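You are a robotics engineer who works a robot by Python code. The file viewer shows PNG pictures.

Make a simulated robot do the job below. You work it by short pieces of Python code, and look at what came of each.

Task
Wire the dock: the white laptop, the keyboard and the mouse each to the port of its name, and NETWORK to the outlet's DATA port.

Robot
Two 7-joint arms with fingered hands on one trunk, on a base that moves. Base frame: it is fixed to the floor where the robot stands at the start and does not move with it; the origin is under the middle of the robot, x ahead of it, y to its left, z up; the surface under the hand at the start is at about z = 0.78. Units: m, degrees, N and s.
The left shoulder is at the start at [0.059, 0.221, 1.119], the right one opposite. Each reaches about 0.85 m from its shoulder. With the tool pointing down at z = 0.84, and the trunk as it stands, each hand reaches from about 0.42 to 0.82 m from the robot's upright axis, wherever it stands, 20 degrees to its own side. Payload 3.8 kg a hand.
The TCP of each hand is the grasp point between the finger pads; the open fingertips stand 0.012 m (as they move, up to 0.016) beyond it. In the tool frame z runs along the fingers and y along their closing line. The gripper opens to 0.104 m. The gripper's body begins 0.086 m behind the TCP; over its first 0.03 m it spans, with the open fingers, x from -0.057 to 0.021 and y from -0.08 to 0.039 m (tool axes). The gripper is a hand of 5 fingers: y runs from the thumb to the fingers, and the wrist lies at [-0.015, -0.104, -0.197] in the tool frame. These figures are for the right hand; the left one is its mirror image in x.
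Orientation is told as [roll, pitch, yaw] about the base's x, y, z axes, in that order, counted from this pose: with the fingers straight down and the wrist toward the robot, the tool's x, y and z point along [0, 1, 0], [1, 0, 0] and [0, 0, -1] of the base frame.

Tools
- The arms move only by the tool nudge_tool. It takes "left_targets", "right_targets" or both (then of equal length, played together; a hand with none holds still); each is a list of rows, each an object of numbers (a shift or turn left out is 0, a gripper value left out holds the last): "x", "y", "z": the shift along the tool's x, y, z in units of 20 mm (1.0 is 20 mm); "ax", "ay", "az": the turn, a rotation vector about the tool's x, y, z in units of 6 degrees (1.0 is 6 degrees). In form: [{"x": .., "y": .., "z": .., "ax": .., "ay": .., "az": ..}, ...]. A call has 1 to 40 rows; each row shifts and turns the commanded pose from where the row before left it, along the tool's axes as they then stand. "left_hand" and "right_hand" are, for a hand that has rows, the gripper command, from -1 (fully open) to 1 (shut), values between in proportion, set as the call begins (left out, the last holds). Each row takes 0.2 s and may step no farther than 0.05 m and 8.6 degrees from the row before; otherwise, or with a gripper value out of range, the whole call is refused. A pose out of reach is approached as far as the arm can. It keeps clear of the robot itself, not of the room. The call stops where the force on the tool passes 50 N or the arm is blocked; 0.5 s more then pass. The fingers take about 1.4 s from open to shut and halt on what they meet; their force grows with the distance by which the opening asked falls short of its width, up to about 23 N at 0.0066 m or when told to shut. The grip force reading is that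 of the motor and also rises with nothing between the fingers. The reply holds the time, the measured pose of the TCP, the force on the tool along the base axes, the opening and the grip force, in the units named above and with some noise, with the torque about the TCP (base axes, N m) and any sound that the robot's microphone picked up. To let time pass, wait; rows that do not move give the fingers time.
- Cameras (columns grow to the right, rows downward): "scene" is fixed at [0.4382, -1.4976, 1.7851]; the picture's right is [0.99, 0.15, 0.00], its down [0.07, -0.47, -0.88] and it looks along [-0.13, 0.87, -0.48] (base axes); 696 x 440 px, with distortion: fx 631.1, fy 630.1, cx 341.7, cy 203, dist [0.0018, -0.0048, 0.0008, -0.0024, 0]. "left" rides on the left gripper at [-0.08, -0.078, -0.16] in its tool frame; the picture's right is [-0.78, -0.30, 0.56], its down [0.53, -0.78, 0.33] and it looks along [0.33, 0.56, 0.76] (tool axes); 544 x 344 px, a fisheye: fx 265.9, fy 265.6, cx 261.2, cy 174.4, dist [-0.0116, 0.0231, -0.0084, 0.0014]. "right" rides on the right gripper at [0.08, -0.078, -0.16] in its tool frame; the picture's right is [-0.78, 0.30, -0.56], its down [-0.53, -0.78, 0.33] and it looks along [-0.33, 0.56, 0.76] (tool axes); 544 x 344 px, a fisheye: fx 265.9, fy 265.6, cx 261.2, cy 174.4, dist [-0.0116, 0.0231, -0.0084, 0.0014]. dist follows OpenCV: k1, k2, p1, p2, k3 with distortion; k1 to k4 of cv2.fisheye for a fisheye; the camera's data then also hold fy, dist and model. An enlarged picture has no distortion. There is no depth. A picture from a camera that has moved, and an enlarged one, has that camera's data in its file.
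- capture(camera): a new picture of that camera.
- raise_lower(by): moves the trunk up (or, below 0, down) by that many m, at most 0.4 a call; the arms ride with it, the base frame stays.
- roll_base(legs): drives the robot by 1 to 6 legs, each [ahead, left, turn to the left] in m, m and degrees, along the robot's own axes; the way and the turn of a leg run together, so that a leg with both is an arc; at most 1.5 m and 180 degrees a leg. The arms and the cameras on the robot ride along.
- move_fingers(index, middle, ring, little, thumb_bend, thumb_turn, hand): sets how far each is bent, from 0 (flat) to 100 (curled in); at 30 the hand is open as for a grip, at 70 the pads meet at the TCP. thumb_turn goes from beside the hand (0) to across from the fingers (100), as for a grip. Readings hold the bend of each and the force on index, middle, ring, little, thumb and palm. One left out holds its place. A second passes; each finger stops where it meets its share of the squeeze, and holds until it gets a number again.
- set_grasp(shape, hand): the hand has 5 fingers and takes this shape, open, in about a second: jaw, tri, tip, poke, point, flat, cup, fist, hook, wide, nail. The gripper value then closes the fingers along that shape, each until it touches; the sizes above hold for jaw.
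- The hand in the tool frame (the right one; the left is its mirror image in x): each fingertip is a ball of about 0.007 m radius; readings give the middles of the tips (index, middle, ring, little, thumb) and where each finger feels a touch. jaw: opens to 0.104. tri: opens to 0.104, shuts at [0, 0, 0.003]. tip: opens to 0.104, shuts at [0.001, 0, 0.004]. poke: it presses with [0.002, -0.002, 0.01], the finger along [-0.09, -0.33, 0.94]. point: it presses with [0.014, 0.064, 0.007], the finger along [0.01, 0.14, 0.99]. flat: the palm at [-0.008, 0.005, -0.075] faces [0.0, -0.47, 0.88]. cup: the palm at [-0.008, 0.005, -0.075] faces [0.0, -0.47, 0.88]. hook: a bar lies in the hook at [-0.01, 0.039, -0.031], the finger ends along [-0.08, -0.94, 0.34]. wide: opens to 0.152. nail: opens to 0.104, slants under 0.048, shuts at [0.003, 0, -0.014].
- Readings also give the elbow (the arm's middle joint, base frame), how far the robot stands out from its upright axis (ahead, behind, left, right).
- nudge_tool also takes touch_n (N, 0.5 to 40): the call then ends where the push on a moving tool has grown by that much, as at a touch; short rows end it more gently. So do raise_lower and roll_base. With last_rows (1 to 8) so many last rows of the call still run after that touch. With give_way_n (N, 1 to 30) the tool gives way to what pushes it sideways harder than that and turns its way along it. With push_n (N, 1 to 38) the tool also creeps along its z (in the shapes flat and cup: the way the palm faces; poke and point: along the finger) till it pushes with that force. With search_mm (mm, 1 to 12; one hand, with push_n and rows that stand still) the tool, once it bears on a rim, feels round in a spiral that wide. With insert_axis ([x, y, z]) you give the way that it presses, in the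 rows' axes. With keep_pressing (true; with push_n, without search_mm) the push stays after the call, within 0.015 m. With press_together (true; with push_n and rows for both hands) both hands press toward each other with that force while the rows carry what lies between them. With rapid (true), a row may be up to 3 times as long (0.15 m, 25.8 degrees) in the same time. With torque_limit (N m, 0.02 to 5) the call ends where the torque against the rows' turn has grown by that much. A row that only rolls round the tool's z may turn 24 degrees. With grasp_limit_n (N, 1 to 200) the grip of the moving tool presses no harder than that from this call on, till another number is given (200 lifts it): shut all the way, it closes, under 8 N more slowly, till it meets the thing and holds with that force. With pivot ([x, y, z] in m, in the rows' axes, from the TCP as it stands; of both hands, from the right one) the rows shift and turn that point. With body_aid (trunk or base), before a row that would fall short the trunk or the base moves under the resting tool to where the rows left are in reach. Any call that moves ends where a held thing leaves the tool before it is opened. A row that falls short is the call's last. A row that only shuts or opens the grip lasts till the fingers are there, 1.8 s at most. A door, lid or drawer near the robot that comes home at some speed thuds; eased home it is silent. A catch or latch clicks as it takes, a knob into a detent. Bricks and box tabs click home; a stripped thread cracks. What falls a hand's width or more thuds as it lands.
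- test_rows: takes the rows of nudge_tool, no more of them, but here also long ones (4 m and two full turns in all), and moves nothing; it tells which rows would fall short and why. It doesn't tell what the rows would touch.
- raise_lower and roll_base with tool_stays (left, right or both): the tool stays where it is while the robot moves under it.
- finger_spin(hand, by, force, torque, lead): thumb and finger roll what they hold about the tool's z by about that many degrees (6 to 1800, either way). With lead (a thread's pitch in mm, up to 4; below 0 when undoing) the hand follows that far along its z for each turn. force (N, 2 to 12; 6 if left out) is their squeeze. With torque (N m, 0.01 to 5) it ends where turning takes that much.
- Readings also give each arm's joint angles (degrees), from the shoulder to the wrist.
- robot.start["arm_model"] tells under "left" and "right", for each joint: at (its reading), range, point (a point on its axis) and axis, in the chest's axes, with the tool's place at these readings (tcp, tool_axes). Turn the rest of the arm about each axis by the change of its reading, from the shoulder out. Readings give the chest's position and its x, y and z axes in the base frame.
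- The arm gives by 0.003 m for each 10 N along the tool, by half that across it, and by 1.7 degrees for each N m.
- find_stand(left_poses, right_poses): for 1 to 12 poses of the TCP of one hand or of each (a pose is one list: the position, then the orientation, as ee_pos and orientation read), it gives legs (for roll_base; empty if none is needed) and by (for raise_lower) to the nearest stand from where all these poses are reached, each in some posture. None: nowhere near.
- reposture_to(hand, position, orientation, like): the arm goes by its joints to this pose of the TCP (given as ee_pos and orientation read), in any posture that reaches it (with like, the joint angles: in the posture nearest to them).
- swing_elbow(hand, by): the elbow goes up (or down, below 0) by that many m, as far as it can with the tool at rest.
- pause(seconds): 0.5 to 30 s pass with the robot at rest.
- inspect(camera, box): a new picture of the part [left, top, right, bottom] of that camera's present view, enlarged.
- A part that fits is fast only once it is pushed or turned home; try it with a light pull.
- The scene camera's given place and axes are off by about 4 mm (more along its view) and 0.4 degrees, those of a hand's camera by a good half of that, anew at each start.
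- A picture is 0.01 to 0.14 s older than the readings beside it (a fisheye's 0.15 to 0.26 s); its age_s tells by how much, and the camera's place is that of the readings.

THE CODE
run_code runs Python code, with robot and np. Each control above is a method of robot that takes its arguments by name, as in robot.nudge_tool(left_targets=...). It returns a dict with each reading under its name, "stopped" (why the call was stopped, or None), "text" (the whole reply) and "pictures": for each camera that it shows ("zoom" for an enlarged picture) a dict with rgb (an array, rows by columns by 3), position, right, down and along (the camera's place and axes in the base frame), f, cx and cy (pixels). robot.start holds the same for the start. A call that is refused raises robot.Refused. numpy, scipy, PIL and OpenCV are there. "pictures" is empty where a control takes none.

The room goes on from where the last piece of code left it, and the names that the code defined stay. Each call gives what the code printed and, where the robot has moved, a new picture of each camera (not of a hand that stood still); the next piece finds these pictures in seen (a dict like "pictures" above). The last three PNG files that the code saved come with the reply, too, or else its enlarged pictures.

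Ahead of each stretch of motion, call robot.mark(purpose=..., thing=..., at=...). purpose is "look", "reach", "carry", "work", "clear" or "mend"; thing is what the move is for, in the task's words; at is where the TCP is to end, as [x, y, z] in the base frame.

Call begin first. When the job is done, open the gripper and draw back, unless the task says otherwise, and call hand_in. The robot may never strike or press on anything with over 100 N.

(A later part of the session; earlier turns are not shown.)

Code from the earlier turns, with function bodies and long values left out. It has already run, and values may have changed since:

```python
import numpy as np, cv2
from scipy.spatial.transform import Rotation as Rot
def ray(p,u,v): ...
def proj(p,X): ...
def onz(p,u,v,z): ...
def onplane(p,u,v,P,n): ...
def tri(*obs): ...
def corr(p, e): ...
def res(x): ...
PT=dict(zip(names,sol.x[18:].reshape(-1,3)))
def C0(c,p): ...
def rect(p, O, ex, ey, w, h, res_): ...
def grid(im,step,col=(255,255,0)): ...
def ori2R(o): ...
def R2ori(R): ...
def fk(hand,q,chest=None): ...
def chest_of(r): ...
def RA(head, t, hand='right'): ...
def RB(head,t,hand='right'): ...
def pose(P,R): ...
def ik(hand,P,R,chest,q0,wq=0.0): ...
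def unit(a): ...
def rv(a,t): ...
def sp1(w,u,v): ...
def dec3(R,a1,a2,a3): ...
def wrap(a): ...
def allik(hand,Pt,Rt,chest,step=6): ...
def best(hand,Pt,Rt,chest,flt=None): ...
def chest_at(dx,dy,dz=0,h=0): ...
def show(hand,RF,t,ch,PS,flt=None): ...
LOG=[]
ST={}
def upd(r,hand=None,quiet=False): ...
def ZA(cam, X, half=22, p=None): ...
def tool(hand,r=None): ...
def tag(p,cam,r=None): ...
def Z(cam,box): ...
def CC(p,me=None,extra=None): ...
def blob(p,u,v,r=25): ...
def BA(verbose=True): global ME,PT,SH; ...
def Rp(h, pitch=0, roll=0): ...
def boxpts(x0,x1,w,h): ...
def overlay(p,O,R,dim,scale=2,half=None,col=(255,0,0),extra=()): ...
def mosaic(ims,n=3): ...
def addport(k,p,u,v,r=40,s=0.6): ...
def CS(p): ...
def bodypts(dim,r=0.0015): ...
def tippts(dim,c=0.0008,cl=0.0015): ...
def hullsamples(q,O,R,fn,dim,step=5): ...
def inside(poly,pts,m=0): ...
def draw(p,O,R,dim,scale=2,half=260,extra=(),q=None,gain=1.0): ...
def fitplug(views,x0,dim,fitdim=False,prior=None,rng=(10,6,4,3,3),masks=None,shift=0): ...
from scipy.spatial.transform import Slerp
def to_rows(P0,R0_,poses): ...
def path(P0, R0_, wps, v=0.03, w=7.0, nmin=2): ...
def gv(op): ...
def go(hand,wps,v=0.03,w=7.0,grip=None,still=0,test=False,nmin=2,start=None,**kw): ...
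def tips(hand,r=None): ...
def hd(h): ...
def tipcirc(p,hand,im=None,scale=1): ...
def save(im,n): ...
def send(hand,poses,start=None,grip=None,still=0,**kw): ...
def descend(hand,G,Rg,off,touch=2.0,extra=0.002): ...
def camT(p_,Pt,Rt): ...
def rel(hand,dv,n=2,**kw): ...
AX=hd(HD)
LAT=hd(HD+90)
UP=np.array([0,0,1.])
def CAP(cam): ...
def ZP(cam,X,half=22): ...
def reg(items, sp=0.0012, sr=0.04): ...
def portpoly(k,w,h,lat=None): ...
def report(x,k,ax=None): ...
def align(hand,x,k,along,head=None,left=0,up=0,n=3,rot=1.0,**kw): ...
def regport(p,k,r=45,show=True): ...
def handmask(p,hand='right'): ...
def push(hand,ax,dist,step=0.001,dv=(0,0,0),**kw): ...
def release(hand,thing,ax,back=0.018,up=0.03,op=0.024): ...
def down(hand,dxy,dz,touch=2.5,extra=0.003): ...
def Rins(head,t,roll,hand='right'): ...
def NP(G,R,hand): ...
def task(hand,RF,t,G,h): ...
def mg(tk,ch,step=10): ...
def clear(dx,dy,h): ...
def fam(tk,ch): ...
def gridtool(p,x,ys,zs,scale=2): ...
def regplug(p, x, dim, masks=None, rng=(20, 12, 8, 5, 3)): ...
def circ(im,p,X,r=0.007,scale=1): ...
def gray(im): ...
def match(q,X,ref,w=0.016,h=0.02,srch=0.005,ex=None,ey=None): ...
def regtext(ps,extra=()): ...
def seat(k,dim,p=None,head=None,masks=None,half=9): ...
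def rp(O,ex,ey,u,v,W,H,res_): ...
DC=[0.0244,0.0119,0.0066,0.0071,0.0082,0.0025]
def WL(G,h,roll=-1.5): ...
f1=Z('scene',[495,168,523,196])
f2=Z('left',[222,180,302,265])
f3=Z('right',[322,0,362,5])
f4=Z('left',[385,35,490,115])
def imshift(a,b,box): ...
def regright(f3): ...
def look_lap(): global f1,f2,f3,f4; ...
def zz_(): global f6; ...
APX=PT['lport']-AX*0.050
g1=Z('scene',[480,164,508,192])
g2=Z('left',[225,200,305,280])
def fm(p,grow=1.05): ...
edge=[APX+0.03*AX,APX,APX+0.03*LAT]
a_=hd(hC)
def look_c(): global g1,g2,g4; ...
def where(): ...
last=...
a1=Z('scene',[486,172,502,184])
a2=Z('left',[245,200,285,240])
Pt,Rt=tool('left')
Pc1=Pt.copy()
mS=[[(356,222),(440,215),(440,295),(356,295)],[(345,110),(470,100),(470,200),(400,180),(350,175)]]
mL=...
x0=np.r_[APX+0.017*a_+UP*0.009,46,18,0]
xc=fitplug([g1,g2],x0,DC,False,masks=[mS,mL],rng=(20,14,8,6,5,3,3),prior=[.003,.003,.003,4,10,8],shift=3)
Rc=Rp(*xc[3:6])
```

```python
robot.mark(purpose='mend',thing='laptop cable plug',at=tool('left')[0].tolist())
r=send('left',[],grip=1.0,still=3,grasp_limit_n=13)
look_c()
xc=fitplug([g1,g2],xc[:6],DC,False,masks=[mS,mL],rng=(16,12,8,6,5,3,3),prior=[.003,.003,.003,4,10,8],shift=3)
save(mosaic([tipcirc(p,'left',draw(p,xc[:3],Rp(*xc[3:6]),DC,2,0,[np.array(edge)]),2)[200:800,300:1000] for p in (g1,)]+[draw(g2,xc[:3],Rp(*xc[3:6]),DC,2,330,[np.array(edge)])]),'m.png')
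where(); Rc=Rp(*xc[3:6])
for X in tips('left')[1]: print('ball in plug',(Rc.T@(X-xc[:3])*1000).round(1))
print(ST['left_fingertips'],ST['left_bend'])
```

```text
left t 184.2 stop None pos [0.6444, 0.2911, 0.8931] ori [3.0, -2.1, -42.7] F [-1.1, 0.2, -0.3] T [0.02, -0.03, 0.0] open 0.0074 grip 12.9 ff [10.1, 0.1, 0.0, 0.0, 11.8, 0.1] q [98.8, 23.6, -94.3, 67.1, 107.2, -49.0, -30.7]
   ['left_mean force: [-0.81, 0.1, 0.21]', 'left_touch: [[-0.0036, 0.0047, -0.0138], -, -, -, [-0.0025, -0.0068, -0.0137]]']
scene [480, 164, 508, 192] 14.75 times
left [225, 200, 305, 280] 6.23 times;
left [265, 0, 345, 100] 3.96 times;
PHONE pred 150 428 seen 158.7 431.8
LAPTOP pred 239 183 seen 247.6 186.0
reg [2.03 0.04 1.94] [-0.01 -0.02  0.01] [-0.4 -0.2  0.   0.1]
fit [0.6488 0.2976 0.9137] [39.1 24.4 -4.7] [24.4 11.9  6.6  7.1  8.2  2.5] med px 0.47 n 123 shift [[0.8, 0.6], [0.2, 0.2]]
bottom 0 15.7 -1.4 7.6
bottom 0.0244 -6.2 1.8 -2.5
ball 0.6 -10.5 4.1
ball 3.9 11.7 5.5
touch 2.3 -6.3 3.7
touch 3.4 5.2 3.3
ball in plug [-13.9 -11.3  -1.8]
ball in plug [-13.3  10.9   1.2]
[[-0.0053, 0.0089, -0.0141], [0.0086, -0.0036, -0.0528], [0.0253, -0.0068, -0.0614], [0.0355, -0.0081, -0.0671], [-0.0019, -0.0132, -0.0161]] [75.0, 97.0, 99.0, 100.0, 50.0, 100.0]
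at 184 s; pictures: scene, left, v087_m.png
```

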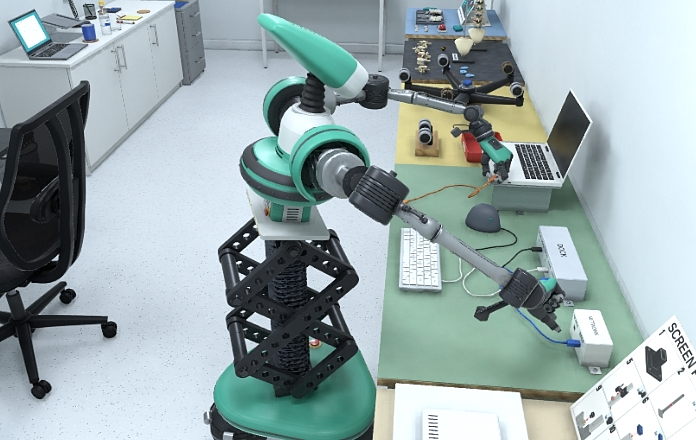

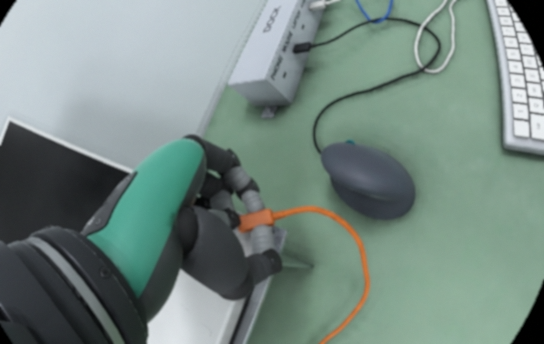

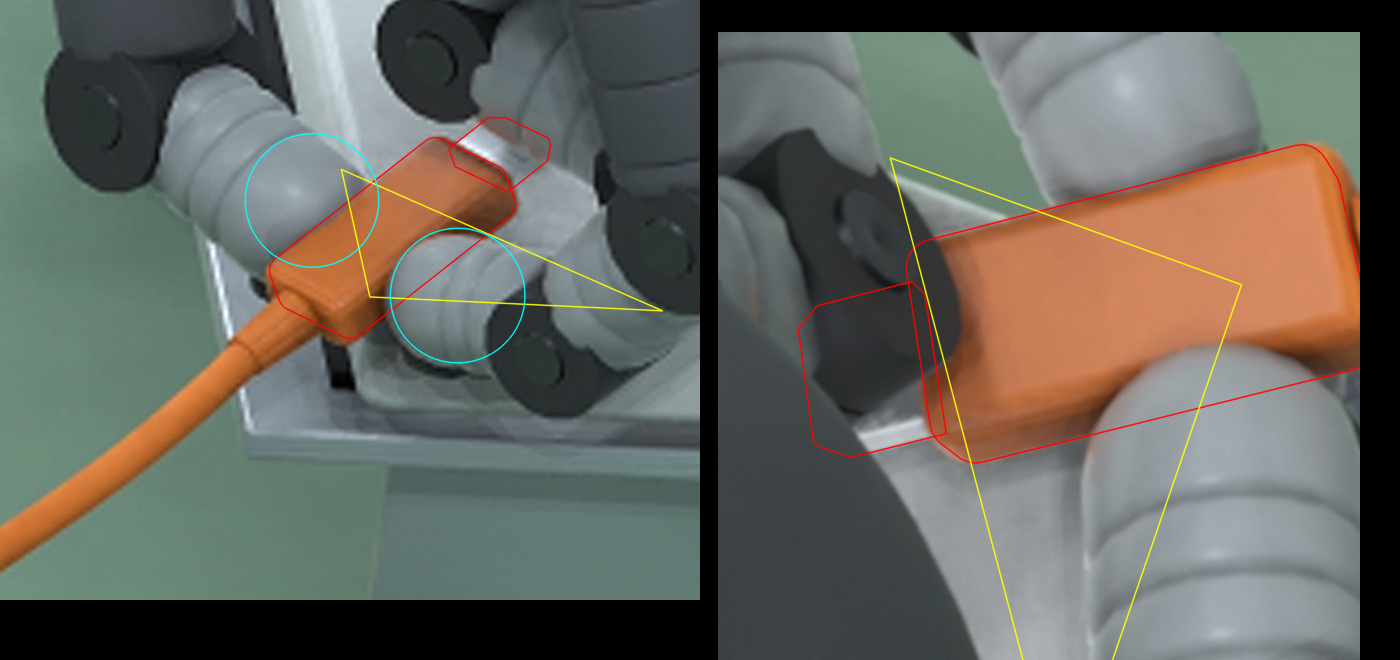

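```python
Pt,Rt=tool('left'); Rc=Rp(*xc[3:6])
inO=Rt.T@(xc[:3]-Pt); inR=Rt.T@Rc
def handfor(O,R): Rh=R@inR.T; return O-Rh@inO,Rh
Rl=Rp(92.4,0,0)
P5,R5=handfor(PT['lport']-LAT*(DC[3]+0.005),Rl); Ps,_=handfor(PT['lport'],Rl)
print(P5,np.round(R2ori(R5),1))
for f in ST['left_fingertips']:
    d=Ps+R5@np.array(f)-PT['lport']; print('seated: along %.1f lat %.1f up %.1f'%(d@LAT*1000,d@AX*1000,d[2]*1000))
Rs_=Slerp([0,1],Rot.from_matrix([Rt,R5]))
wps=[(Pt-a_*0.008+UP*0.008,Rt),(Pt+[0.004,-0.022,0.014],Rs_(0.35).as_matrix()),(P5-LAT*0.006+[-0.012,0,0.006],Rs_(0.85).as_matrix()),(P5,R5)]
poses=go('left',wps,v=0.012,w=5,test=True)
for P_,R_ in poses:
    O=P_+R_@inO; tipx=O+R_@inR@[DC[3],0,-0.0013]; nl=[P_+R_@(np.array(ST['left_fingertips'][i])+[0,0,0.008]) for i in (0,4)]
    print(np.round(R2ori(R_),0),'tip',[round(float((tipx-APX)@w*1000),1) for w in (AX,LAT,UP)],'nails',[[round(float((n-APX)@w*1000),0) for w in (AX,LAT,UP)] for n in nl])
```

```text
[0.6904 0.2623 0.8805] [-20.5   6.1  10.8]
seated: along -13.9 lat 11.3 up -1.8
seated: along 11.0 lat -1.6 up 30.8
seated: along 29.1 lat -7.2 up 33.3
seated: along 40.3 lat -10.0 up 35.2
seated: along -13.3 lat -10.9 up 1.2
15 every row is in reach
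left fingertips at the last pose, as now bent (base frame): [[0.7, 0.264, 0.895], [0.687, 0.288, 0.929], [0.679, 0.305, 0.931], [0.677, 0.317, 0.932], [0.678, 0.262, 0.899]]
[  3.  -2. -43.] tip [13.6, 11.2, 16.3] nails [[5.0, -9.0, 0.0], [-8.0, 9.0, 1.0]]
[  2.  -2. -41.] tip [10.8, 7.0, 21.0] nails [[3.0, -14.0, 5.0], [-11.0, 4.0, 6.0]]
[  0.  -2. -37.] tip [11.4, 4.0, 22.7] nails [[5.0, -18.0, 7.0], [-10.0, -1.0, 9.0]]
[ -2.  -2. -33.] tip [12.9, 1.4, 23.7] nails [[8.0, -21.0, 9.0], [-8.0, -6.0, 10.0]]
[ -4.  -2. -28.] tip [15.0, -0.9, 24.1] nails [[11.0, -24.0, 10.0], [-6.0, -10.0, 11.0]]
[ -6.  -2. -24.] tip [17.2, -2.7, 23.8] nails [[15.0, -27.0, 11.0], [-3.0, -14.0, 12.0]]
[ -8.  -1. -20.] tip [19.5, -4.5, 22.4] nails [[19.0, -29.0, 10.0], [-0.0, -17.0, 11.0]]
[-10.  -1. -15.] tip [22.7, -6.4, 19.2] nails [[23.0, -31.0, 8.0], [3.0, -21.0, 9.0]]
[-12.  -0. -11.] tip [26.3, -8.3, 14.9] nails [[29.0, -33.0, 4.0], [8.0, -25.0, 5.0]]
[-14.   1.  -7.] tip [30.4, -9.9, 10.0] nails [[34.0, -35.0, -0.0], [13.0, -28.0, 1.0]]
[-15.   2.  -3.] tip [34.7, -11.0, 5.0] nails [[40.0, -36.0, -5.0], [19.0, -30.0, -3.0]]
[-17.   3.   2.] tip [39.1, -11.4, 0.4] nails [[46.0, -36.0, -9.0], [24.0, -32.0, -7.0]]
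[-19.   4.   6.] tip [43.7, -10.1, -3.5] nails [[53.0, -35.0, -12.0], [30.0, -32.0, -10.0]]
[-20.   6.   9.] tip [48.1, -6.6, -6.8] nails [[58.0, -31.0, -15.0], [36.0, -29.0, -12.0]]
[-20.   6.  11.] tip [50.0, -5.0, -8.1] nails [[61.0, -29.0, -16.0], [39.0, -28.0, -13.0]]
at 184 s; pictures: scene
```

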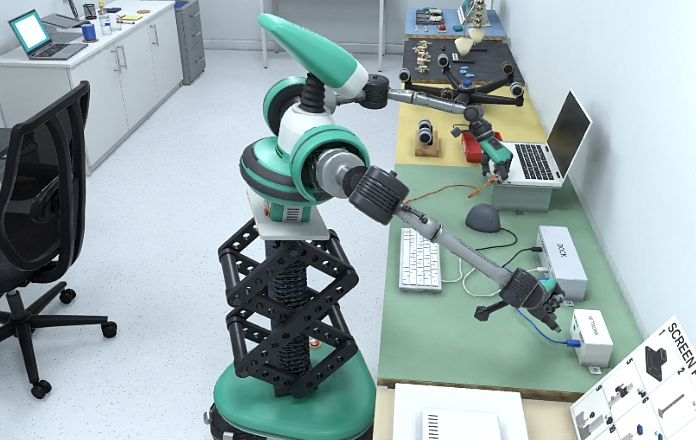

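```python
g7=Z('left',[195,175,285,265])
save(mosaic([g1['rgb'],g7['rgb']]),'m.png')
```

```text
left [195, 175, 285, 265] 5.66 times;
at 184 s; pictures: v088_m.png
```

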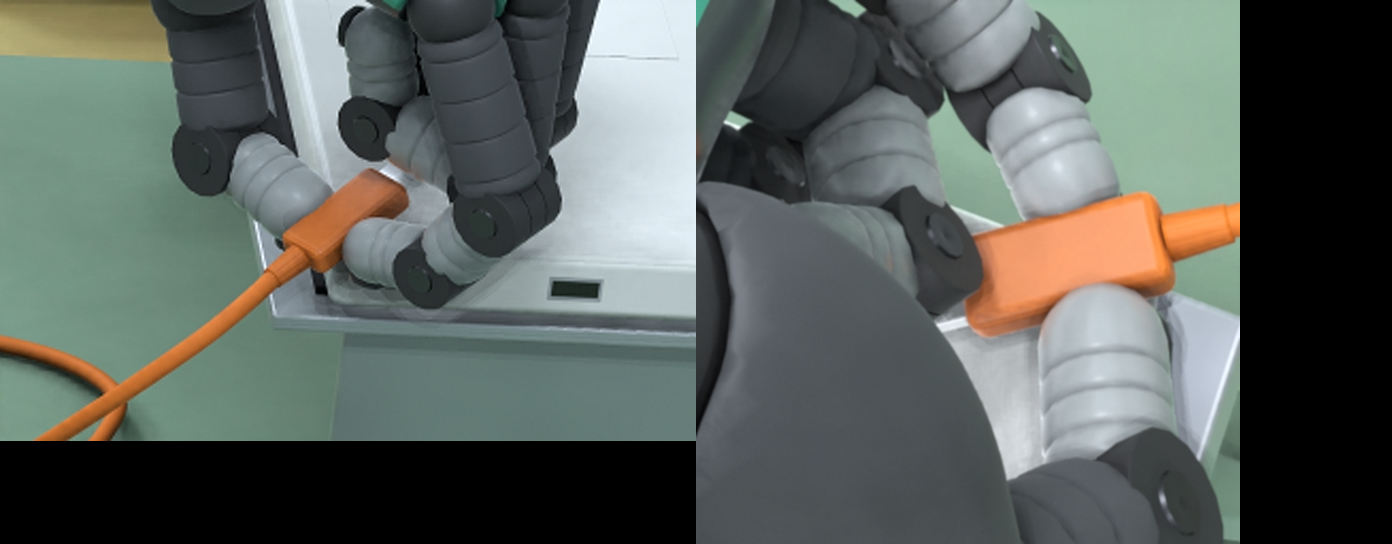

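```python
for nm,(s_,l2_) in {'midDIP':((366,130),(945-696,238)),'idxDIP':((419,281),(1065-696,52)),'thIP':((198,159),(1178-696,502))}.items():
    X,e=tri((CS(g1),*s_),(CS(g7),*l2_)); print(nm,(Rc.T@(X-xc[:3])*1000).round(1),'tool',(Rt.T@(X-Pt)*1000).round(1),e)
```

```text
midDIP [-2.1 -1.3 16.9] tool [  0.8  -1.2 -35.3] [0.5, 0.5]
idxDIP [-17.4 -28.1  -0.9] tool [-11.7  24.8 -14.4] [0.1, 0.1]
thIP [-21.8  31.5  10.5] tool [ -9.4 -35.7 -20.7] [0.2, 0.2]
at 184 s; pictures: none, as the robot has not moved
```

```python
r=robot.capture(camera='left'); print([k for k in r.keys()]); print(r['text'][:600])
for r in LOG:
    for h in ('right','left'):
        if r.get(h+'_shape')=='nail' and r.get(h+'_bend'):
            if (h=='right' and r['time_s']<106) or h=='left': print(r['time_s'],h,r[h+'_opening'],r[h+'_gripper_force'],r[h+'_bend'],r[h+'_fingertips'][1])
```

```text
['stopped', 'text', 'taken', 'pictures']
taken
75.2 right 0.0936 0.1 [34.0, 93.0, 95.0, 97.0, 35.0, 98.0] [-0.0086, -0.004, -0.0462]
77.2 right 0.0292 3.8 [71.0, 93.0, 95.0, 96.0, 50.0, 100.0] [-0.0086, -0.004, -0.0462]
82.9 right 0.0262 0.1 [71.0, 93.0, 95.0, 96.0, 50.0, 100.0] [-0.0086, -0.004, -0.0462]
84.2 right 0.0262 0.1 [71.0, 93.0, 95.0, 96.0, 50.0, 100.0] [-0.0086, -0.004, -0.0462]
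87.4 right 0.0258 0.1 [71.0, 93.0, 95.0, 96.0, 50.0, 100.0] [-0.0086, -0.004, -0.0462]
88.2 right 0.0254 0.2 [71.0, 93.0, 95.0, 96.0, 50.0, 100.0] [-0.0086, -0.004, -0.0462]
89.5 right 0.0123 5.3 [74.0, 95.0, 97.0, 98.0, 50.0, 100.0] [-0.0086, -0.0038, -0.0512]
90.7 right 0.0113 4.8 [74.0, 100.0, 100.0, 100.0, 50.0, 100.0] [-0.0085, -0.0028, -0.0568]
92.6 right 0.0113 5.3 [74.0, 100.0, 100.0, 100.0, 50.0, 100.0] [-0.0085, -0.0028, -0.0568]
94.5 right 0.0112 5.1 [74.0, 100.0, 100.0, 100.0, 50.0, 100.0] [-0.0085, -0.0028, -0.0568]
96.2 right 0.0112 4.5 [74.0, 100.0, 100.0, 100.0, 50.0, 100.0] [-0.0085, -0.0028, -0.0568]
98.9 right 0.0113 5.2 [74.0, 100.0, 100.0, 100.0, 50.0, 100.0] [-0.0085, -0.0028, -0.0568]
102.1 right 0.0104 13.2 [74.0, 100.0, 100.0, 100.0, 50.0, 100.0] [-0.01, -0.0028, -0.0599]
103.9 right 0.0099 13.0 [74.0, 100.0, 100.0, 100.0, 50.0, 100.0] [-0.01, -0.0028, -0.0599]
145.3 left 0.1035 0.1 [31.0, 92.0, 92.0, 92.0, 30.0, 97.0] [0.0092, -0.0041, -0.0455]
152.1 left 0.0225 0.1 [72.0, 93.0, 95.0, 96.0, 50.0, 100.0] [0.0087, -0.0035, -0.047]
154.8 left 0.0225 0.0 [72.0, 93.0, 95.0, 96.0, 50.0, 100.0] [0.0087, -0.0035, -0.047]
155.5 left 0.0225 0.0 [72.0, 93.0, 95.0, 96.0, 50.0, 100.0] [0.0087, -0.0035, -0.047]
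157.0 left 0.0101 4.8 [74.0, 96.0, 98.0, 99.0, 50.0, 100.0] [0.0088, -0.0043, -0.0512]
158.2 left 0.0094 4.8 [74.0, 100.0, 100.0, 100.0, 50.0, 100.0] [0.0095, -0.0029, -0.0568]
165.6 left 0.0093 5.3 [74.0, 100.0, 100.0, 100.0, 50.0, 100.0] [0.0095, -0.0029, -0.0568]
166.6 left 0.0093 4.4 [74.0, 100.0, 100.0, 100.0, 50.0, 100.0] [0.0095, -0.0029, -0.0568]
168.9 left 0.0083 4.7 [74.0, 100.0, 100.0, 100.0, 50.0, 100.0] [0.0095, -0.0029, -0.0568]
169.8 left 0.0077 5.5 [75.0, 100.0, 100.0, 100.0, 50.0, 100.0] [0.0095, -0.0029, -0.0568]
171.1 left 0.0075 4.7 [75.0, 100.0, 100.0, 100.0, 50.0, 100.0] [0.0095, -0.0029, -0.0568]
172.7 left 0.0071 5.1 [75.0, 100.0, 100.0, 100.0, 50.0, 100.0] [0.0095, -0.0029, -0.0568]
175.9 left 0.0076 4.8 [75.0, 100.0, 100.0, 100.0, 50.0, 100.0] [0.0095, -0.0029, -0.0568]
179.0 left 0.0076 5.0 [75.0, 100.0, 100.0, 100.0, 50.0, 100.0] [0.0095, -0.0029, -0.0568]
181.3 left 0.0072 1.0 [75.0, 95.0, 97.0, 98.0, 50.0, 100.0] [0.0076, -0.0038, -0.051]
181.9 left 0.0074 1.4 [75.0, 95.0, 97.0, 98.0, 50.0, 100.0] [0.0076, -0.0038, -0.051]
183.1 left 0.0112 0.1 [74.0, 95.0, 97.0, 98.0, 50.0, 100.0] [0.0079, -0.0026, -0.0498]
184.2 left 0.0074 12.9 [75.0, 97.0, 99.0, 100.0, 50.0, 100.0] [0.0086, -0.0036, -0.0528]
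at 184 s; pictures: none, as the robot has not moved
```

```python
robot.mark(purpose='carry',thing='laptop cable plug',at=P5.tolist())
wps=[(Pt-a_*0.006+UP*0.008,Rt),(Pt+[0.006,-0.022,0.012],Rs_(0.35).as_matrix()),(P5-LAT*0.005+[-0.012,0,0.006],Rs_(0.85).as_matrix()),(P5,R5)]
r=go('left',wps,v=0.012,w=5,still=2)
print(ST['left_fingertips'],ST['left_bend'])
look_lap(); save(mosaic([f1['rgb'],f2['rgb']]),'m.png'); save(mosaic([f3['rgb'],f4['rgb']]),'n.png')
```

```text
left t 187.9 stop None pos [0.6908, 0.2577, 0.8887] ori [-20.0, 5.2, 10.6] F [-3.3, -3.0, 12.4] T [0.57, -0.14, 0.1] open 0.007 grip 13.4 ff [11.4, 0.1, 14.3, 0.0, 11.3, 0.0] q [103.4, 13.6, -105.3, 59.7, 97.1, -42.9, 40.6]
  rows 17 err mm [ 0.4 -4.6  8.2] deg [ 0.63 -0.76 -0.21]
   ["left joints allow a turn about the tool's z of: [50.0, -60.0]", 'left_touch: [[-0.0043, 0.0046, -0.014], -, [0.0305, 0.015, -0.0301], -, [-0.004, -0.0072, -0.0155]]']
[[-0.0053, 0.0089, -0.0141], [0.0078, -0.0022, -0.0595], [0.0258, -0.0062, -0.0663], [0.0374, -0.0048, -0.0713], [-0.0026, -0.0125, -0.0162]] [75.0, 100.0, 100.0, 100.0, 50.0, 100.0]
scene [495, 168, 523, 196] 14.75 times
left [222, 180, 302, 265] 6.06 times;
right [322, 0, 362, 5] 7.63 times;
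left [390, 25, 500, 115] 2.15 times;
right shift [-9.12 11.27] 0.95
reg [ 0.82 -0.04  1.22] [ 0.02 -0.   -0.01] [0.2 0.1]
at 188 s; pictures: scene, left, v089_m.png, v090_n.png
```

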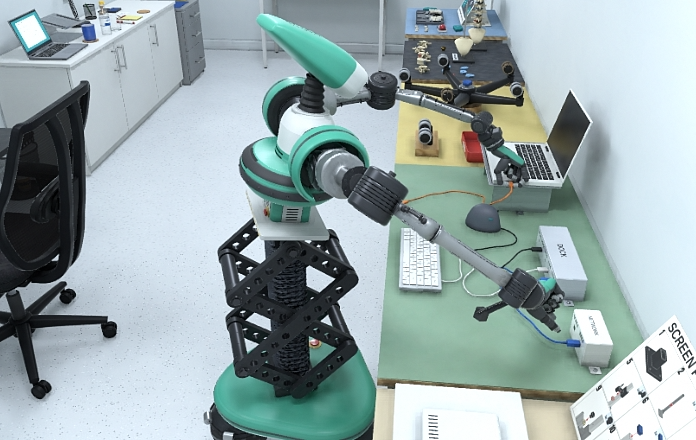

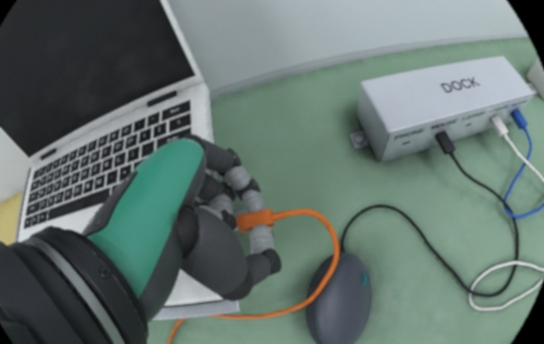

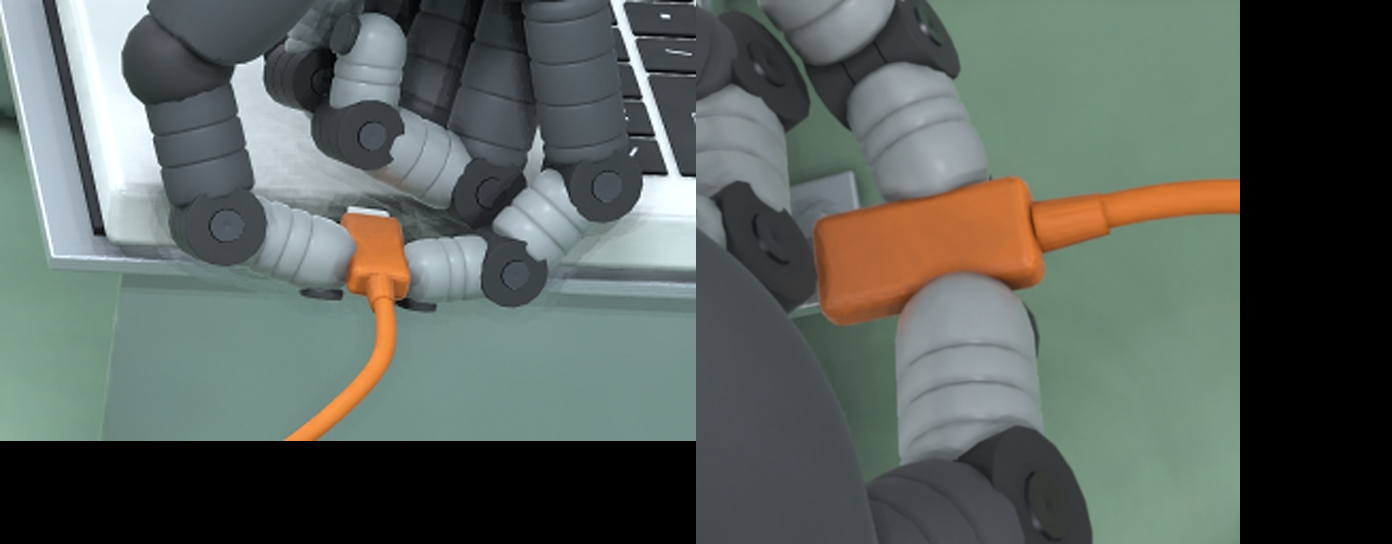

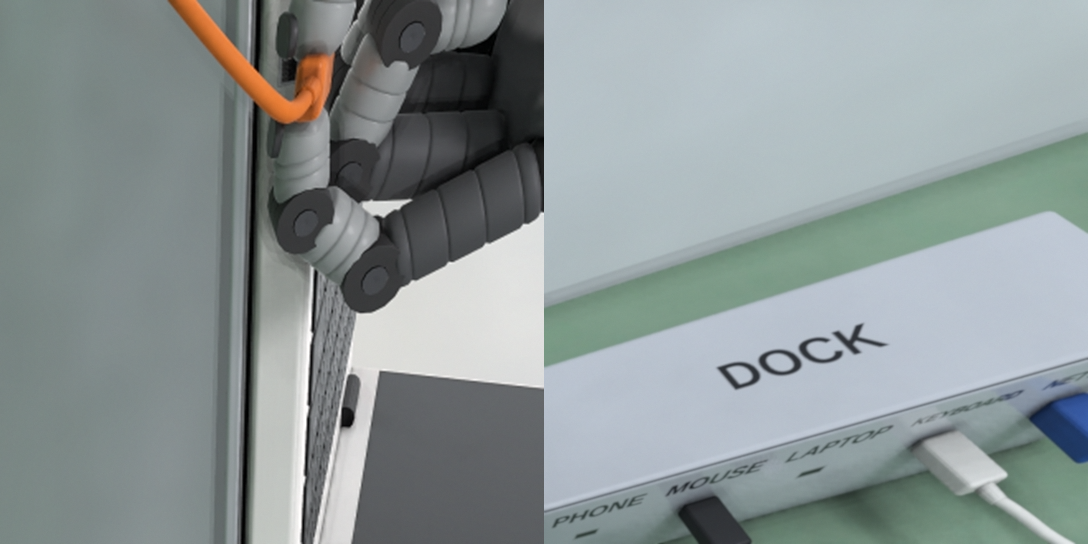

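```python
Pt,Rt=tool('left')
f4=Z('left',[360,90,520,165]); reg([regport(f4,'PHONE',16),regport(f4,'LAPTOP',16)])
obs={'midPIP':[(f1,489,191),(f2,767-696,67),(f3,347,175)],'midDIP':[(f1,372,137),(f2,765-696,236),(f3,412,38)],'idxDIP':[(f1,515,274),(f2,935-696,20),(f3,306,222)],'idxPIP':[(f1,606,187),(f3,375,280)],'thIP':[(f1,226,228),(f2,1045-696,502)]}
for nm,o in obs.items():
    X,e=tri(*[(CS(p),u,v) for p,u,v in o]); d=X-PT['lport']; print(nm,'tool',(Rt.T@(X-Pt)*1000).round(1),'port',[round(float(d@w*1000),1) for w in (LAT,AX,UP)],e)
O=Pt+Rt@inO; R=Rt@inR; e=Rot.from_matrix(R).as_euler('ZYX',degrees=True)
mS=[[(290,215),(352,225),(352,290),(290,290)],[(406,238),(480,238),(480,300),(408,300)]]
mL=[[(198,330),(215,290),(270,268),(325,290),(345,330),(345,440),(198,440)],[(0,170),(60,175),(122,250),(122,290),(100,315),(100,400),(0,400)]]
xl=fitplug([f1,f2],np.r_[O,e[0],-e[1],e[2]],DC,False,masks=[mS,mL],rng=(16,12,8,6,5,3,3),prior=[.003,.003,.003,4,6,6],shift=3); report(xl,'lport',LAT)
save(mosaic([draw(p,xl[:3],Rp(*xl[3:6]),DC,2,300) for p in (f1,f2)]),'m.png')
Rc=Rp(*xl[3:6]); print('plug in tool',(Rt.T@(xl[:3]-Pt)*1000).round(1),(Rt.T@Rc).round(3))
```

```text
left [360, 90, 520, 165] 1.77 times;
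PHONE pred 103 336 seen 127.7 359.8
LAPTOP pred 290 284 seen 315.7 311.3
reg [14.83  6.89  4.97] [ 0.01 -0.09  0.07] [-3.1  0.   0.3 -3.6]
midPIP tool [  9.   29.6 -32.7] port [-8.1, 30.0, 17.3] [5.7, 9.5, 3.9]
midDIP tool [  8.2   3.6 -43. ] port [-8.9, 4.9, 29.6] [6.2, 9.7, 3.9]
idxDIP tool [ -6.6  31.5 -18. ] port [-27.4, 33.9, 8.6] [6.0, 9.9, 4.1]
idxPIP tool [-12.7  41.3 -34.5] port [-25.9, 45.2, 25.2] [0.5, 0.5]
thIP tool [ -0.3 -25.1 -20.6] port [-28.7, -22.8, 14.1] [7.7, 7.7]
fit [0.6892 0.2744 0.9049] [91.   2.3  3.8] [24.4 11.9  6.6  7.1  8.2  2.5] med px 0.29 n 62 shift [[0.5, 0.0], [-0.2, 0.2]]
tip rel port: along -8.3 left -0.4 up 8.8 | heading -1.4 pitch 2.3 roll 3.8
plug in tool [ 10.1   0.1 -21. ] [[ 0.907  0.161 -0.389]
 [ 0.162 -0.986 -0.031]
 [-0.388 -0.034 -0.921]]
at 188 s; pictures: v091_m.png
```

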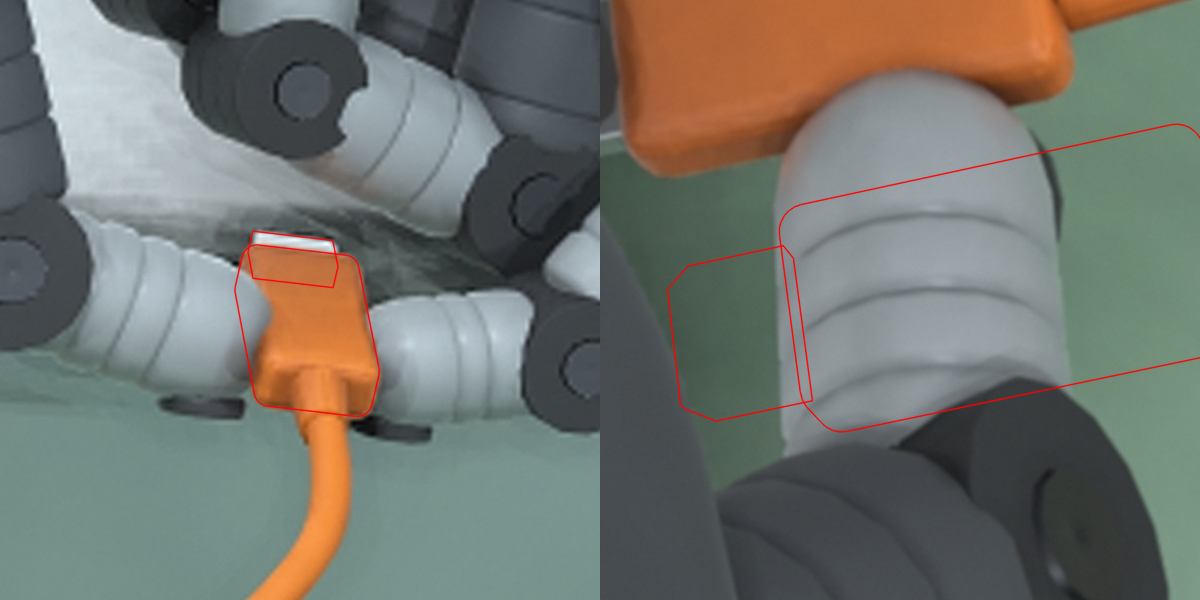

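```python
SH.pop(f4['shot'],None)
f4=Z('left',[395,105,490,150]); im=f4['rgb'].copy()
for k in ('PHONE','LAPTOP'):
    u,v=proj(CC(f4),PT[k])[0]; cv2.circle(im,(int(u),int(v)),3,(255,0,0),1); print(k,u,v)
save(im,'m.png')
```

```text
left [395, 105, 490, 150] 3.16 times;
PHONE 48.14367479052544 354.5930717325706
LAPTOP 380.97377691721726 262.4840233888866
at 188 s; pictures: v092_m.png
```

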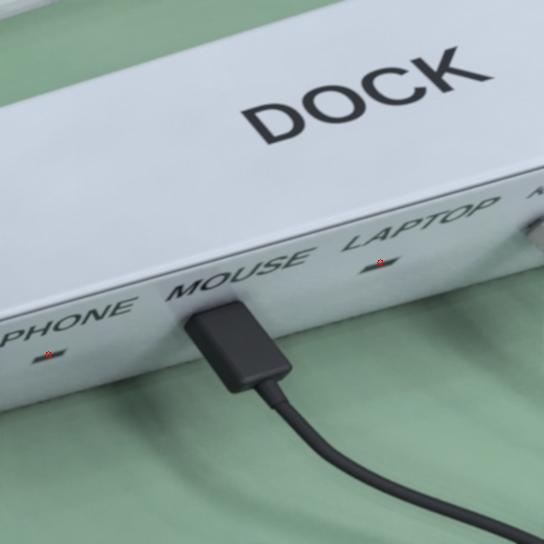

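```python
reg([(f4,PT['PHONE'],49,356.7),(f4,PT['LAPTOP'],380,265.3)])
KN={}
for nm,o in obs.items():
    X,e=tri(*[(CS(p),u,v) for p,u,v in o]); d=X-PT['lport']; KN[nm]=Rt.T@(X-Pt); print(nm,'tool',(Rt.T@(X-Pt)*1000).round(1),'port',[round(float(d@w*1000),1) for w in (LAT,AX,UP)],e)
e=Rot.from_matrix(R).as_euler('ZYX',degrees=True)
xl=fitplug([f1,f2],np.r_[O,e[0],-e[1],e[2]],DC,False,masks=[mS,mL],rng=(16,12,8,6,5,3,3),prior=[.003,.003,.003,4,6,6],shift=3); report(xl,'lport',LAT)
save(mosaic([draw(p,xl[:3],Rp(*xl[3:6]),DC,2,300) for p in (f1,f2)]),'m.png')
Rc=Rp(*xl[3:6]); print('plug in tool',(Rt.T@(xl[:3]-Pt)*1000).round(1),(Rt.T@Rc).round(3))
d=Pt+Rt@np.array(ST['left_touch'][2])-PT['lport']; print('ring touch',[round(float(d@w*1000),1) for w in (LAT,AX,UP)])
```

```text
reg [0.19 0.44 1.18] [-0.01 -0.    0.  ] [-0.5  0.2  0.4 -0.2]
midPIP tool [  4.7  23.2 -29.8] port [-14.0, 24.2, 16.6] [0.7, 0.4, 0.7]
midDIP tool [  3.4  -3.1 -40.4] port [-15.2, -1.0, 29.4] [0.5, 0.3, 0.7]
idxDIP tool [-11.   25.  -15.1] port [-33.4, 28.1, 8.0] [0.4, 0.1, 0.3]
idxPIP tool [-12.7  41.3 -34.5] port [-25.9, 45.2, 25.2] [0.5, 0.5]
thIP tool [ -6.8 -35.  -20.5] port [-36.2, -31.5, 17.0] [0.3, 0.3]
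fit [0.6894 0.2749 0.9048] [90.2  1.8  4.4] [24.4 11.9  6.6  7.1  8.2  2.5] med px 0.28 n 120 shift [[0.0, 0.7], [-0.3, 0.0]]
tip rel port: along -7.8 left -0.7 up 8.7 | heading -2.2 pitch 1.8 roll 4.4
plug in tool [ 10.6   0.3 -21.1] [[ 0.907  0.171 -0.384]
 [ 0.177 -0.984 -0.021]
 [-0.382 -0.048 -0.923]]
ring touch [8.8, 12.0, 8.8]
at 188 s; pictures: v093_m.png
```

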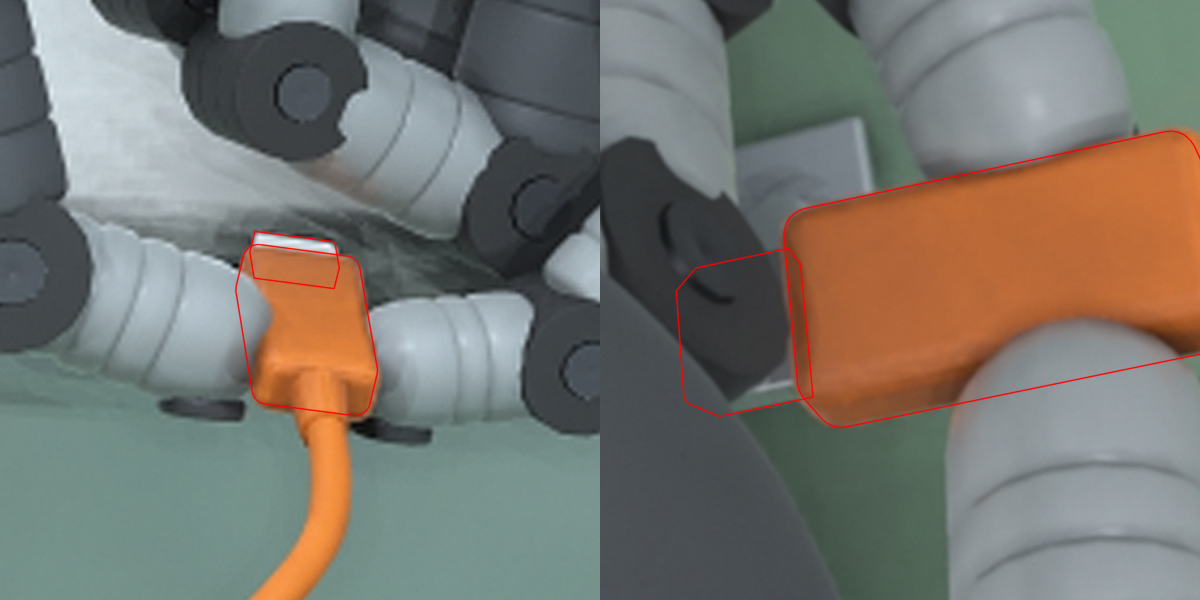

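```python
inO=Rt.T@(xl[:3]-Pt); inR=Rt.T@Rp(*xl[3:6]); pinch=inO+inR@[-0.0136,0,0]
inR2=inR@Rp(0,-22.5,0); print(inR2.round(3),pinch)
R6=Rp(92.4,0,0)@inR2.T; P6=PT['lport']-LAT*(0.0136+DC[3]+0.0055)+UP*0.0015-R6@pinch
print(P6,np.round(R2ori(R6),1))
Rs_=Slerp([0,1],Rot.from_matrix([R5,R6]))
wps=[(Pt+UP*0.001,Rs_(0.25).as_matrix()),(P6,R6)]
poses=go('left',wps,v=0.008,w=4,start=(P5,R5),test=True)
for P_,R_ in poses: print(np.round(R2ori(R_),0),[[round(float((P_+R_@np.array(k)-PT['lport'])@w*1000),1) for w in (LAT,UP)] for k in ([0.031,0.015,-0.027],[0.017,0.023,-0.023],inO+inR@[DC[3],0,0])])
robot.mark(purpose='mend',thing='laptop cable plug',at=P6.tolist())
r=go('left',wps,v=0.008,w=4,start=(P5,R5),still=2)
f1=Z('scene',[495,168,523,196]); f2=Z('left',[222,180,302,265]); f3=Z('right',[322,0,362,5]); regright(f3)
save(mosaic([f1['rgb'],f2['rgb'],f3['rgb']]),'m.png')
```

```text
[[ 0.985  0.171 -0.008]
 [ 0.172 -0.984  0.048]
 [ 0.001 -0.048 -0.999]] [-0.0018 -0.0021 -0.0159]
[0.6919 0.2657 0.882 ] [-0.4 -2.7 12.3]
8 every row is in reach
left fingertips at the last pose, as now bent (base frame): [[0.701, 0.262, 0.898], [0.685, 0.272, 0.942], [0.677, 0.289, 0.95], [0.675, 0.3, 0.954], [0.679, 0.26, 0.899]]
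[-19.   6.  11.] [[11.1, 1.0], [-2.1, 1.1], [-5.0, 3.9]]
[-16.   4.  11.] [[7.6, 8.7], [-5.5, 8.3], [-8.6, 10.7]]
[-13.   3.  12.] [[6.4, 11.7], [-6.7, 10.6], [-9.9, 12.5]]
[-10.   2.  12.] [[5.6, 13.7], [-7.3, 12.0], [-10.7, 13.4]]
[-7.  0. 12.] [[5.4, 14.9], [-7.4, 12.7], [-10.9, 13.6]]
[-4. -1. 12.] [[6.2, 15.1], [-6.5, 12.2], [-10.1, 12.6]]
[-2. -2. 12.] [[7.9, 14.0], [-4.6, 10.7], [-8.2, 10.6]]
[-0. -3. 12.] [[9.0, 13.2], [-3.4, 9.6], [-7.1, 9.4]]
left t 190.0 stop None pos [0.691, 0.2641, 0.882] ori [-0.8, -2.4, 11.9] F [0.6, 0.2, 0.4] T [-0.02, 0.03, 0.0] open 0.0062 grip 12.7 ff [10.8, 0.0, 0.0, 0.1, 10.7, 0.0] q [110.6, 8.1, -116.2, 66.8, 75.7, -45.8, 60.0]
  rows 10 err mm [-0.9 -1.6 -0. ] deg [-0.42  0.26 -0.41]
   ["left joints allow a turn about the tool's z of: [70.0, -60.0]", 'left_touch: [[-0.0021, 0.0056, -0.0135], -, -, -, [-0.0043, -0.0071, -0.0146]]']
scene [495, 168, 523, 196] 14.75 times
left [222, 180, 302, 265] 6.06 times;
right [322, 0, 362, 5] 7.63 times;
right shift [-5.39  7.41] 0.94
reg [-0.29  0.06  0.17] [ 0. -0.  0.] [ 0. -0.]
at 190 s; pictures: scene, left, v094_m.png
```

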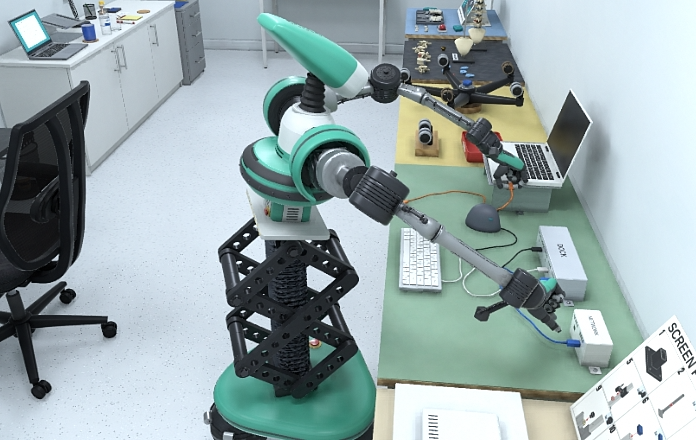

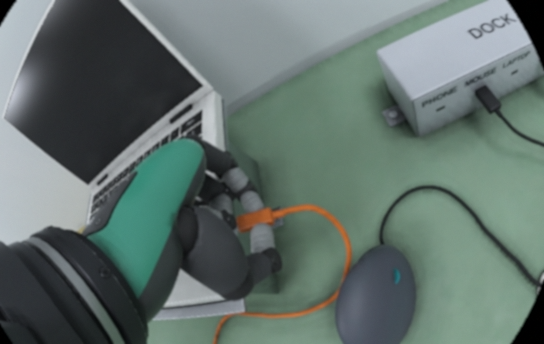

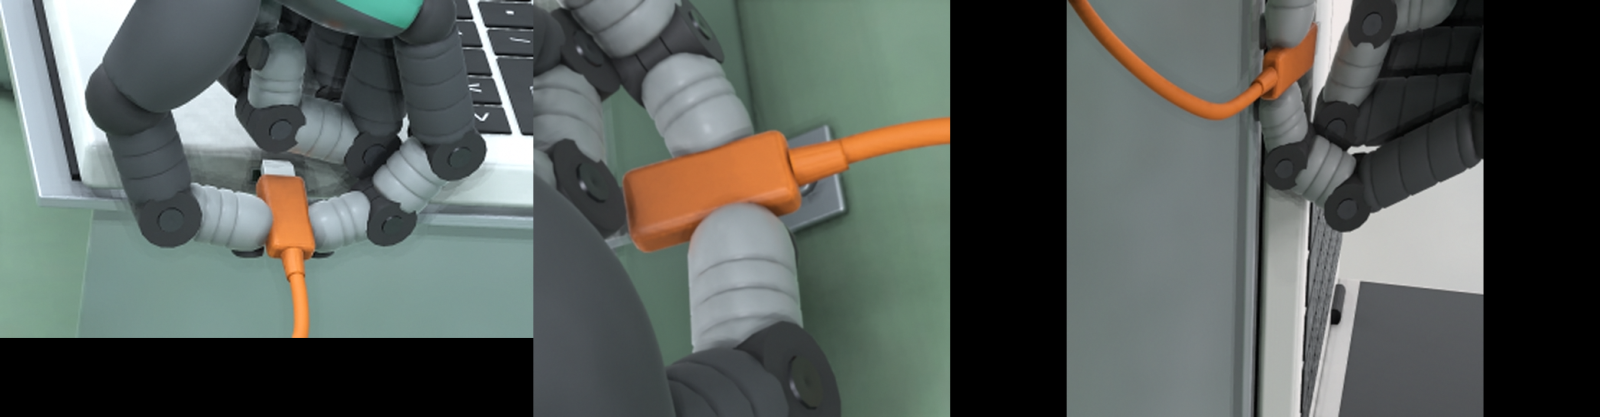

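```python
robot.mark(purpose='mend',thing='laptop cable plug',at=tool('left')[0].tolist())
r=upd(robot.move_fingers(hand='left',middle=91),'left'); print(ST['left_fingertips'],ST['left_bend'],ST.get('left_touch'),ST.get('left_shape'))
print([l for l in r['text'].split('\n') if not l.startswith(('left_','right_'))])
f1=Z('scene',[495,168,523,196]); f2=Z('left',[222,180,302,265]); f3=Z('right',[322,0,362,5])
save(mosaic([f1['rgb'],f2['rgb'],f3['rgb']]),'m.png')
```

```text
left t 191.1 stop None pos [0.6909, 0.2642, 0.8822] ori [-0.8, -2.4, 11.9] F [0.3, -0.5, 0.5] T [0.0, -0.02, 0.0] open 0.0067 grip 11.5 ff [11.2, 0.0, 0.0, 0.1, 11.2, 0.0] q [110.6, 8.1, -116.2, 66.8, 75.8, -45.7, 60.0]
[[-0.0028, 0.0097, -0.013], [0.0089, -0.0046, -0.054], [0.0246, -0.0036, -0.0658], [0.0374, -0.0048, -0.0713], [-0.0034, -0.0119, -0.0161]] [75.0, 97.0, 100.0, 100.0, 50.0, 100.0] [[-0.0026, 0.0055, -0.0141], None, None, None, [-0.0029, -0.007, -0.0148]] fingers
['time_s: 191.1', 'trunk travel left (down, up): [-0.202, 0.254]', 'robot x, y, heading: [0.0675, 0.0288, 24.1]', 'stands out: [0.719, 0.383, 0.359, 0.725]', 'chest position: [0.0834, 0.0382, 1.1282]', 'chest axes: [[0.9005, 0.4006, -0.169], [-0.4064, 0.9137, 0.0002], [0.1545, 0.0685, 0.9856]]']
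scene [495, 168, 523, 196] 14.75 times
left [222, 180, 302, 265] 6.06 times;
right [322, 0, 362, 5] 7.63 times;
at 191 s; pictures: scene, v095_m.png
```

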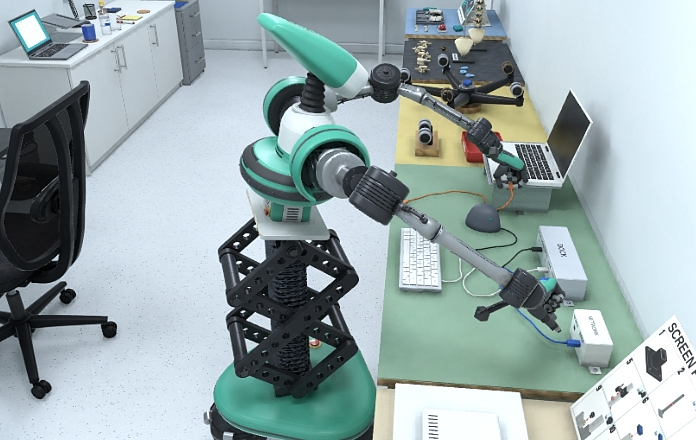

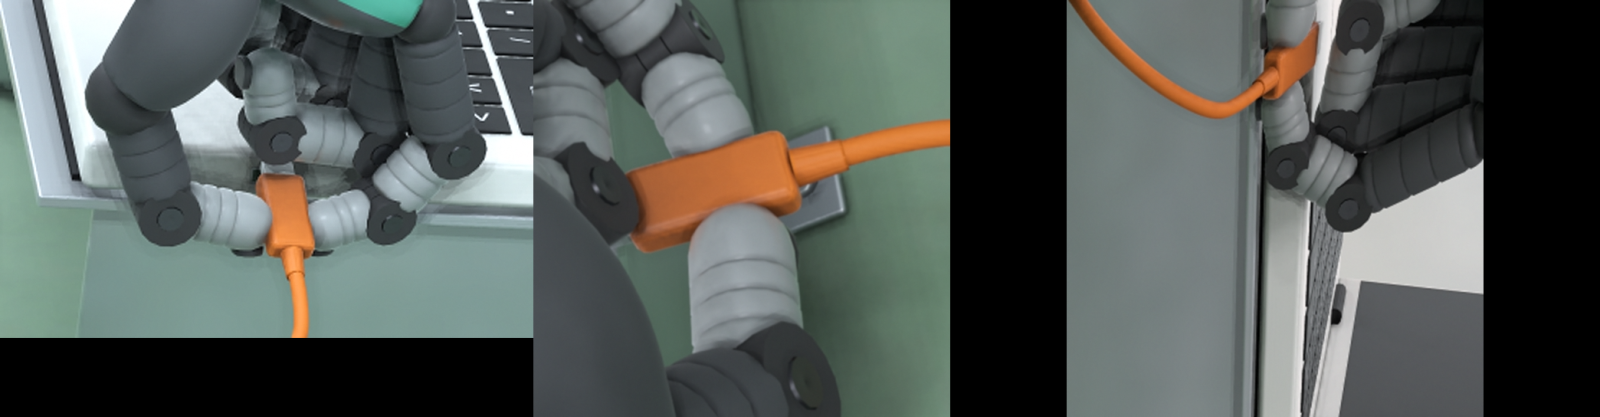

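```python
r=upd(robot.pause(seconds=0.7),'left'); print(ST['left_fingertips'],ST['left_bend'],ST.get('left_touch'),ST.get('left_shape'))
f1=Z('scene',[495,168,523,196]); f2=Z('left',[222,180,302,265]); f3=Z('right',[322,0,362,5])
save(mosaic([f1['rgb'],f2['rgb'],f3['rgb']]),'m.png')
```

```text
left t 191.8 stop None pos [0.6909, 0.2642, 0.8822] ori [-0.8, -2.4, 11.9] F [0.4, -1.5, -0.4] T [0.03, 0.01, -0.02] open 0.0067 grip 11.0 ff [11.2, 0.0, 0.0, 0.1, 11.2, 0.1] q [110.6, 8.1, -116.2, 66.8, 75.8, -45.7, 60.0]
[[-0.0028, 0.0097, -0.013], [0.0089, -0.0046, -0.054], [0.0246, -0.0036, -0.0658], [0.0374, -0.0048, -0.0713], [-0.0034, -0.0119, -0.0161]] [75.0, 97.0, 100.0, 100.0, 50.0, 100.0] [[-0.0024, 0.0049, -0.0135], None, None, None, [-0.0041, -0.0062, -0.0148]] fingers
scene [495, 168, 523, 196] 14.75 times
left [222, 180, 302, 265] 6.06 times;
right [322, 0, 362, 5] 7.63 times;
at 192 s; pictures: scene, v096_m.png
```

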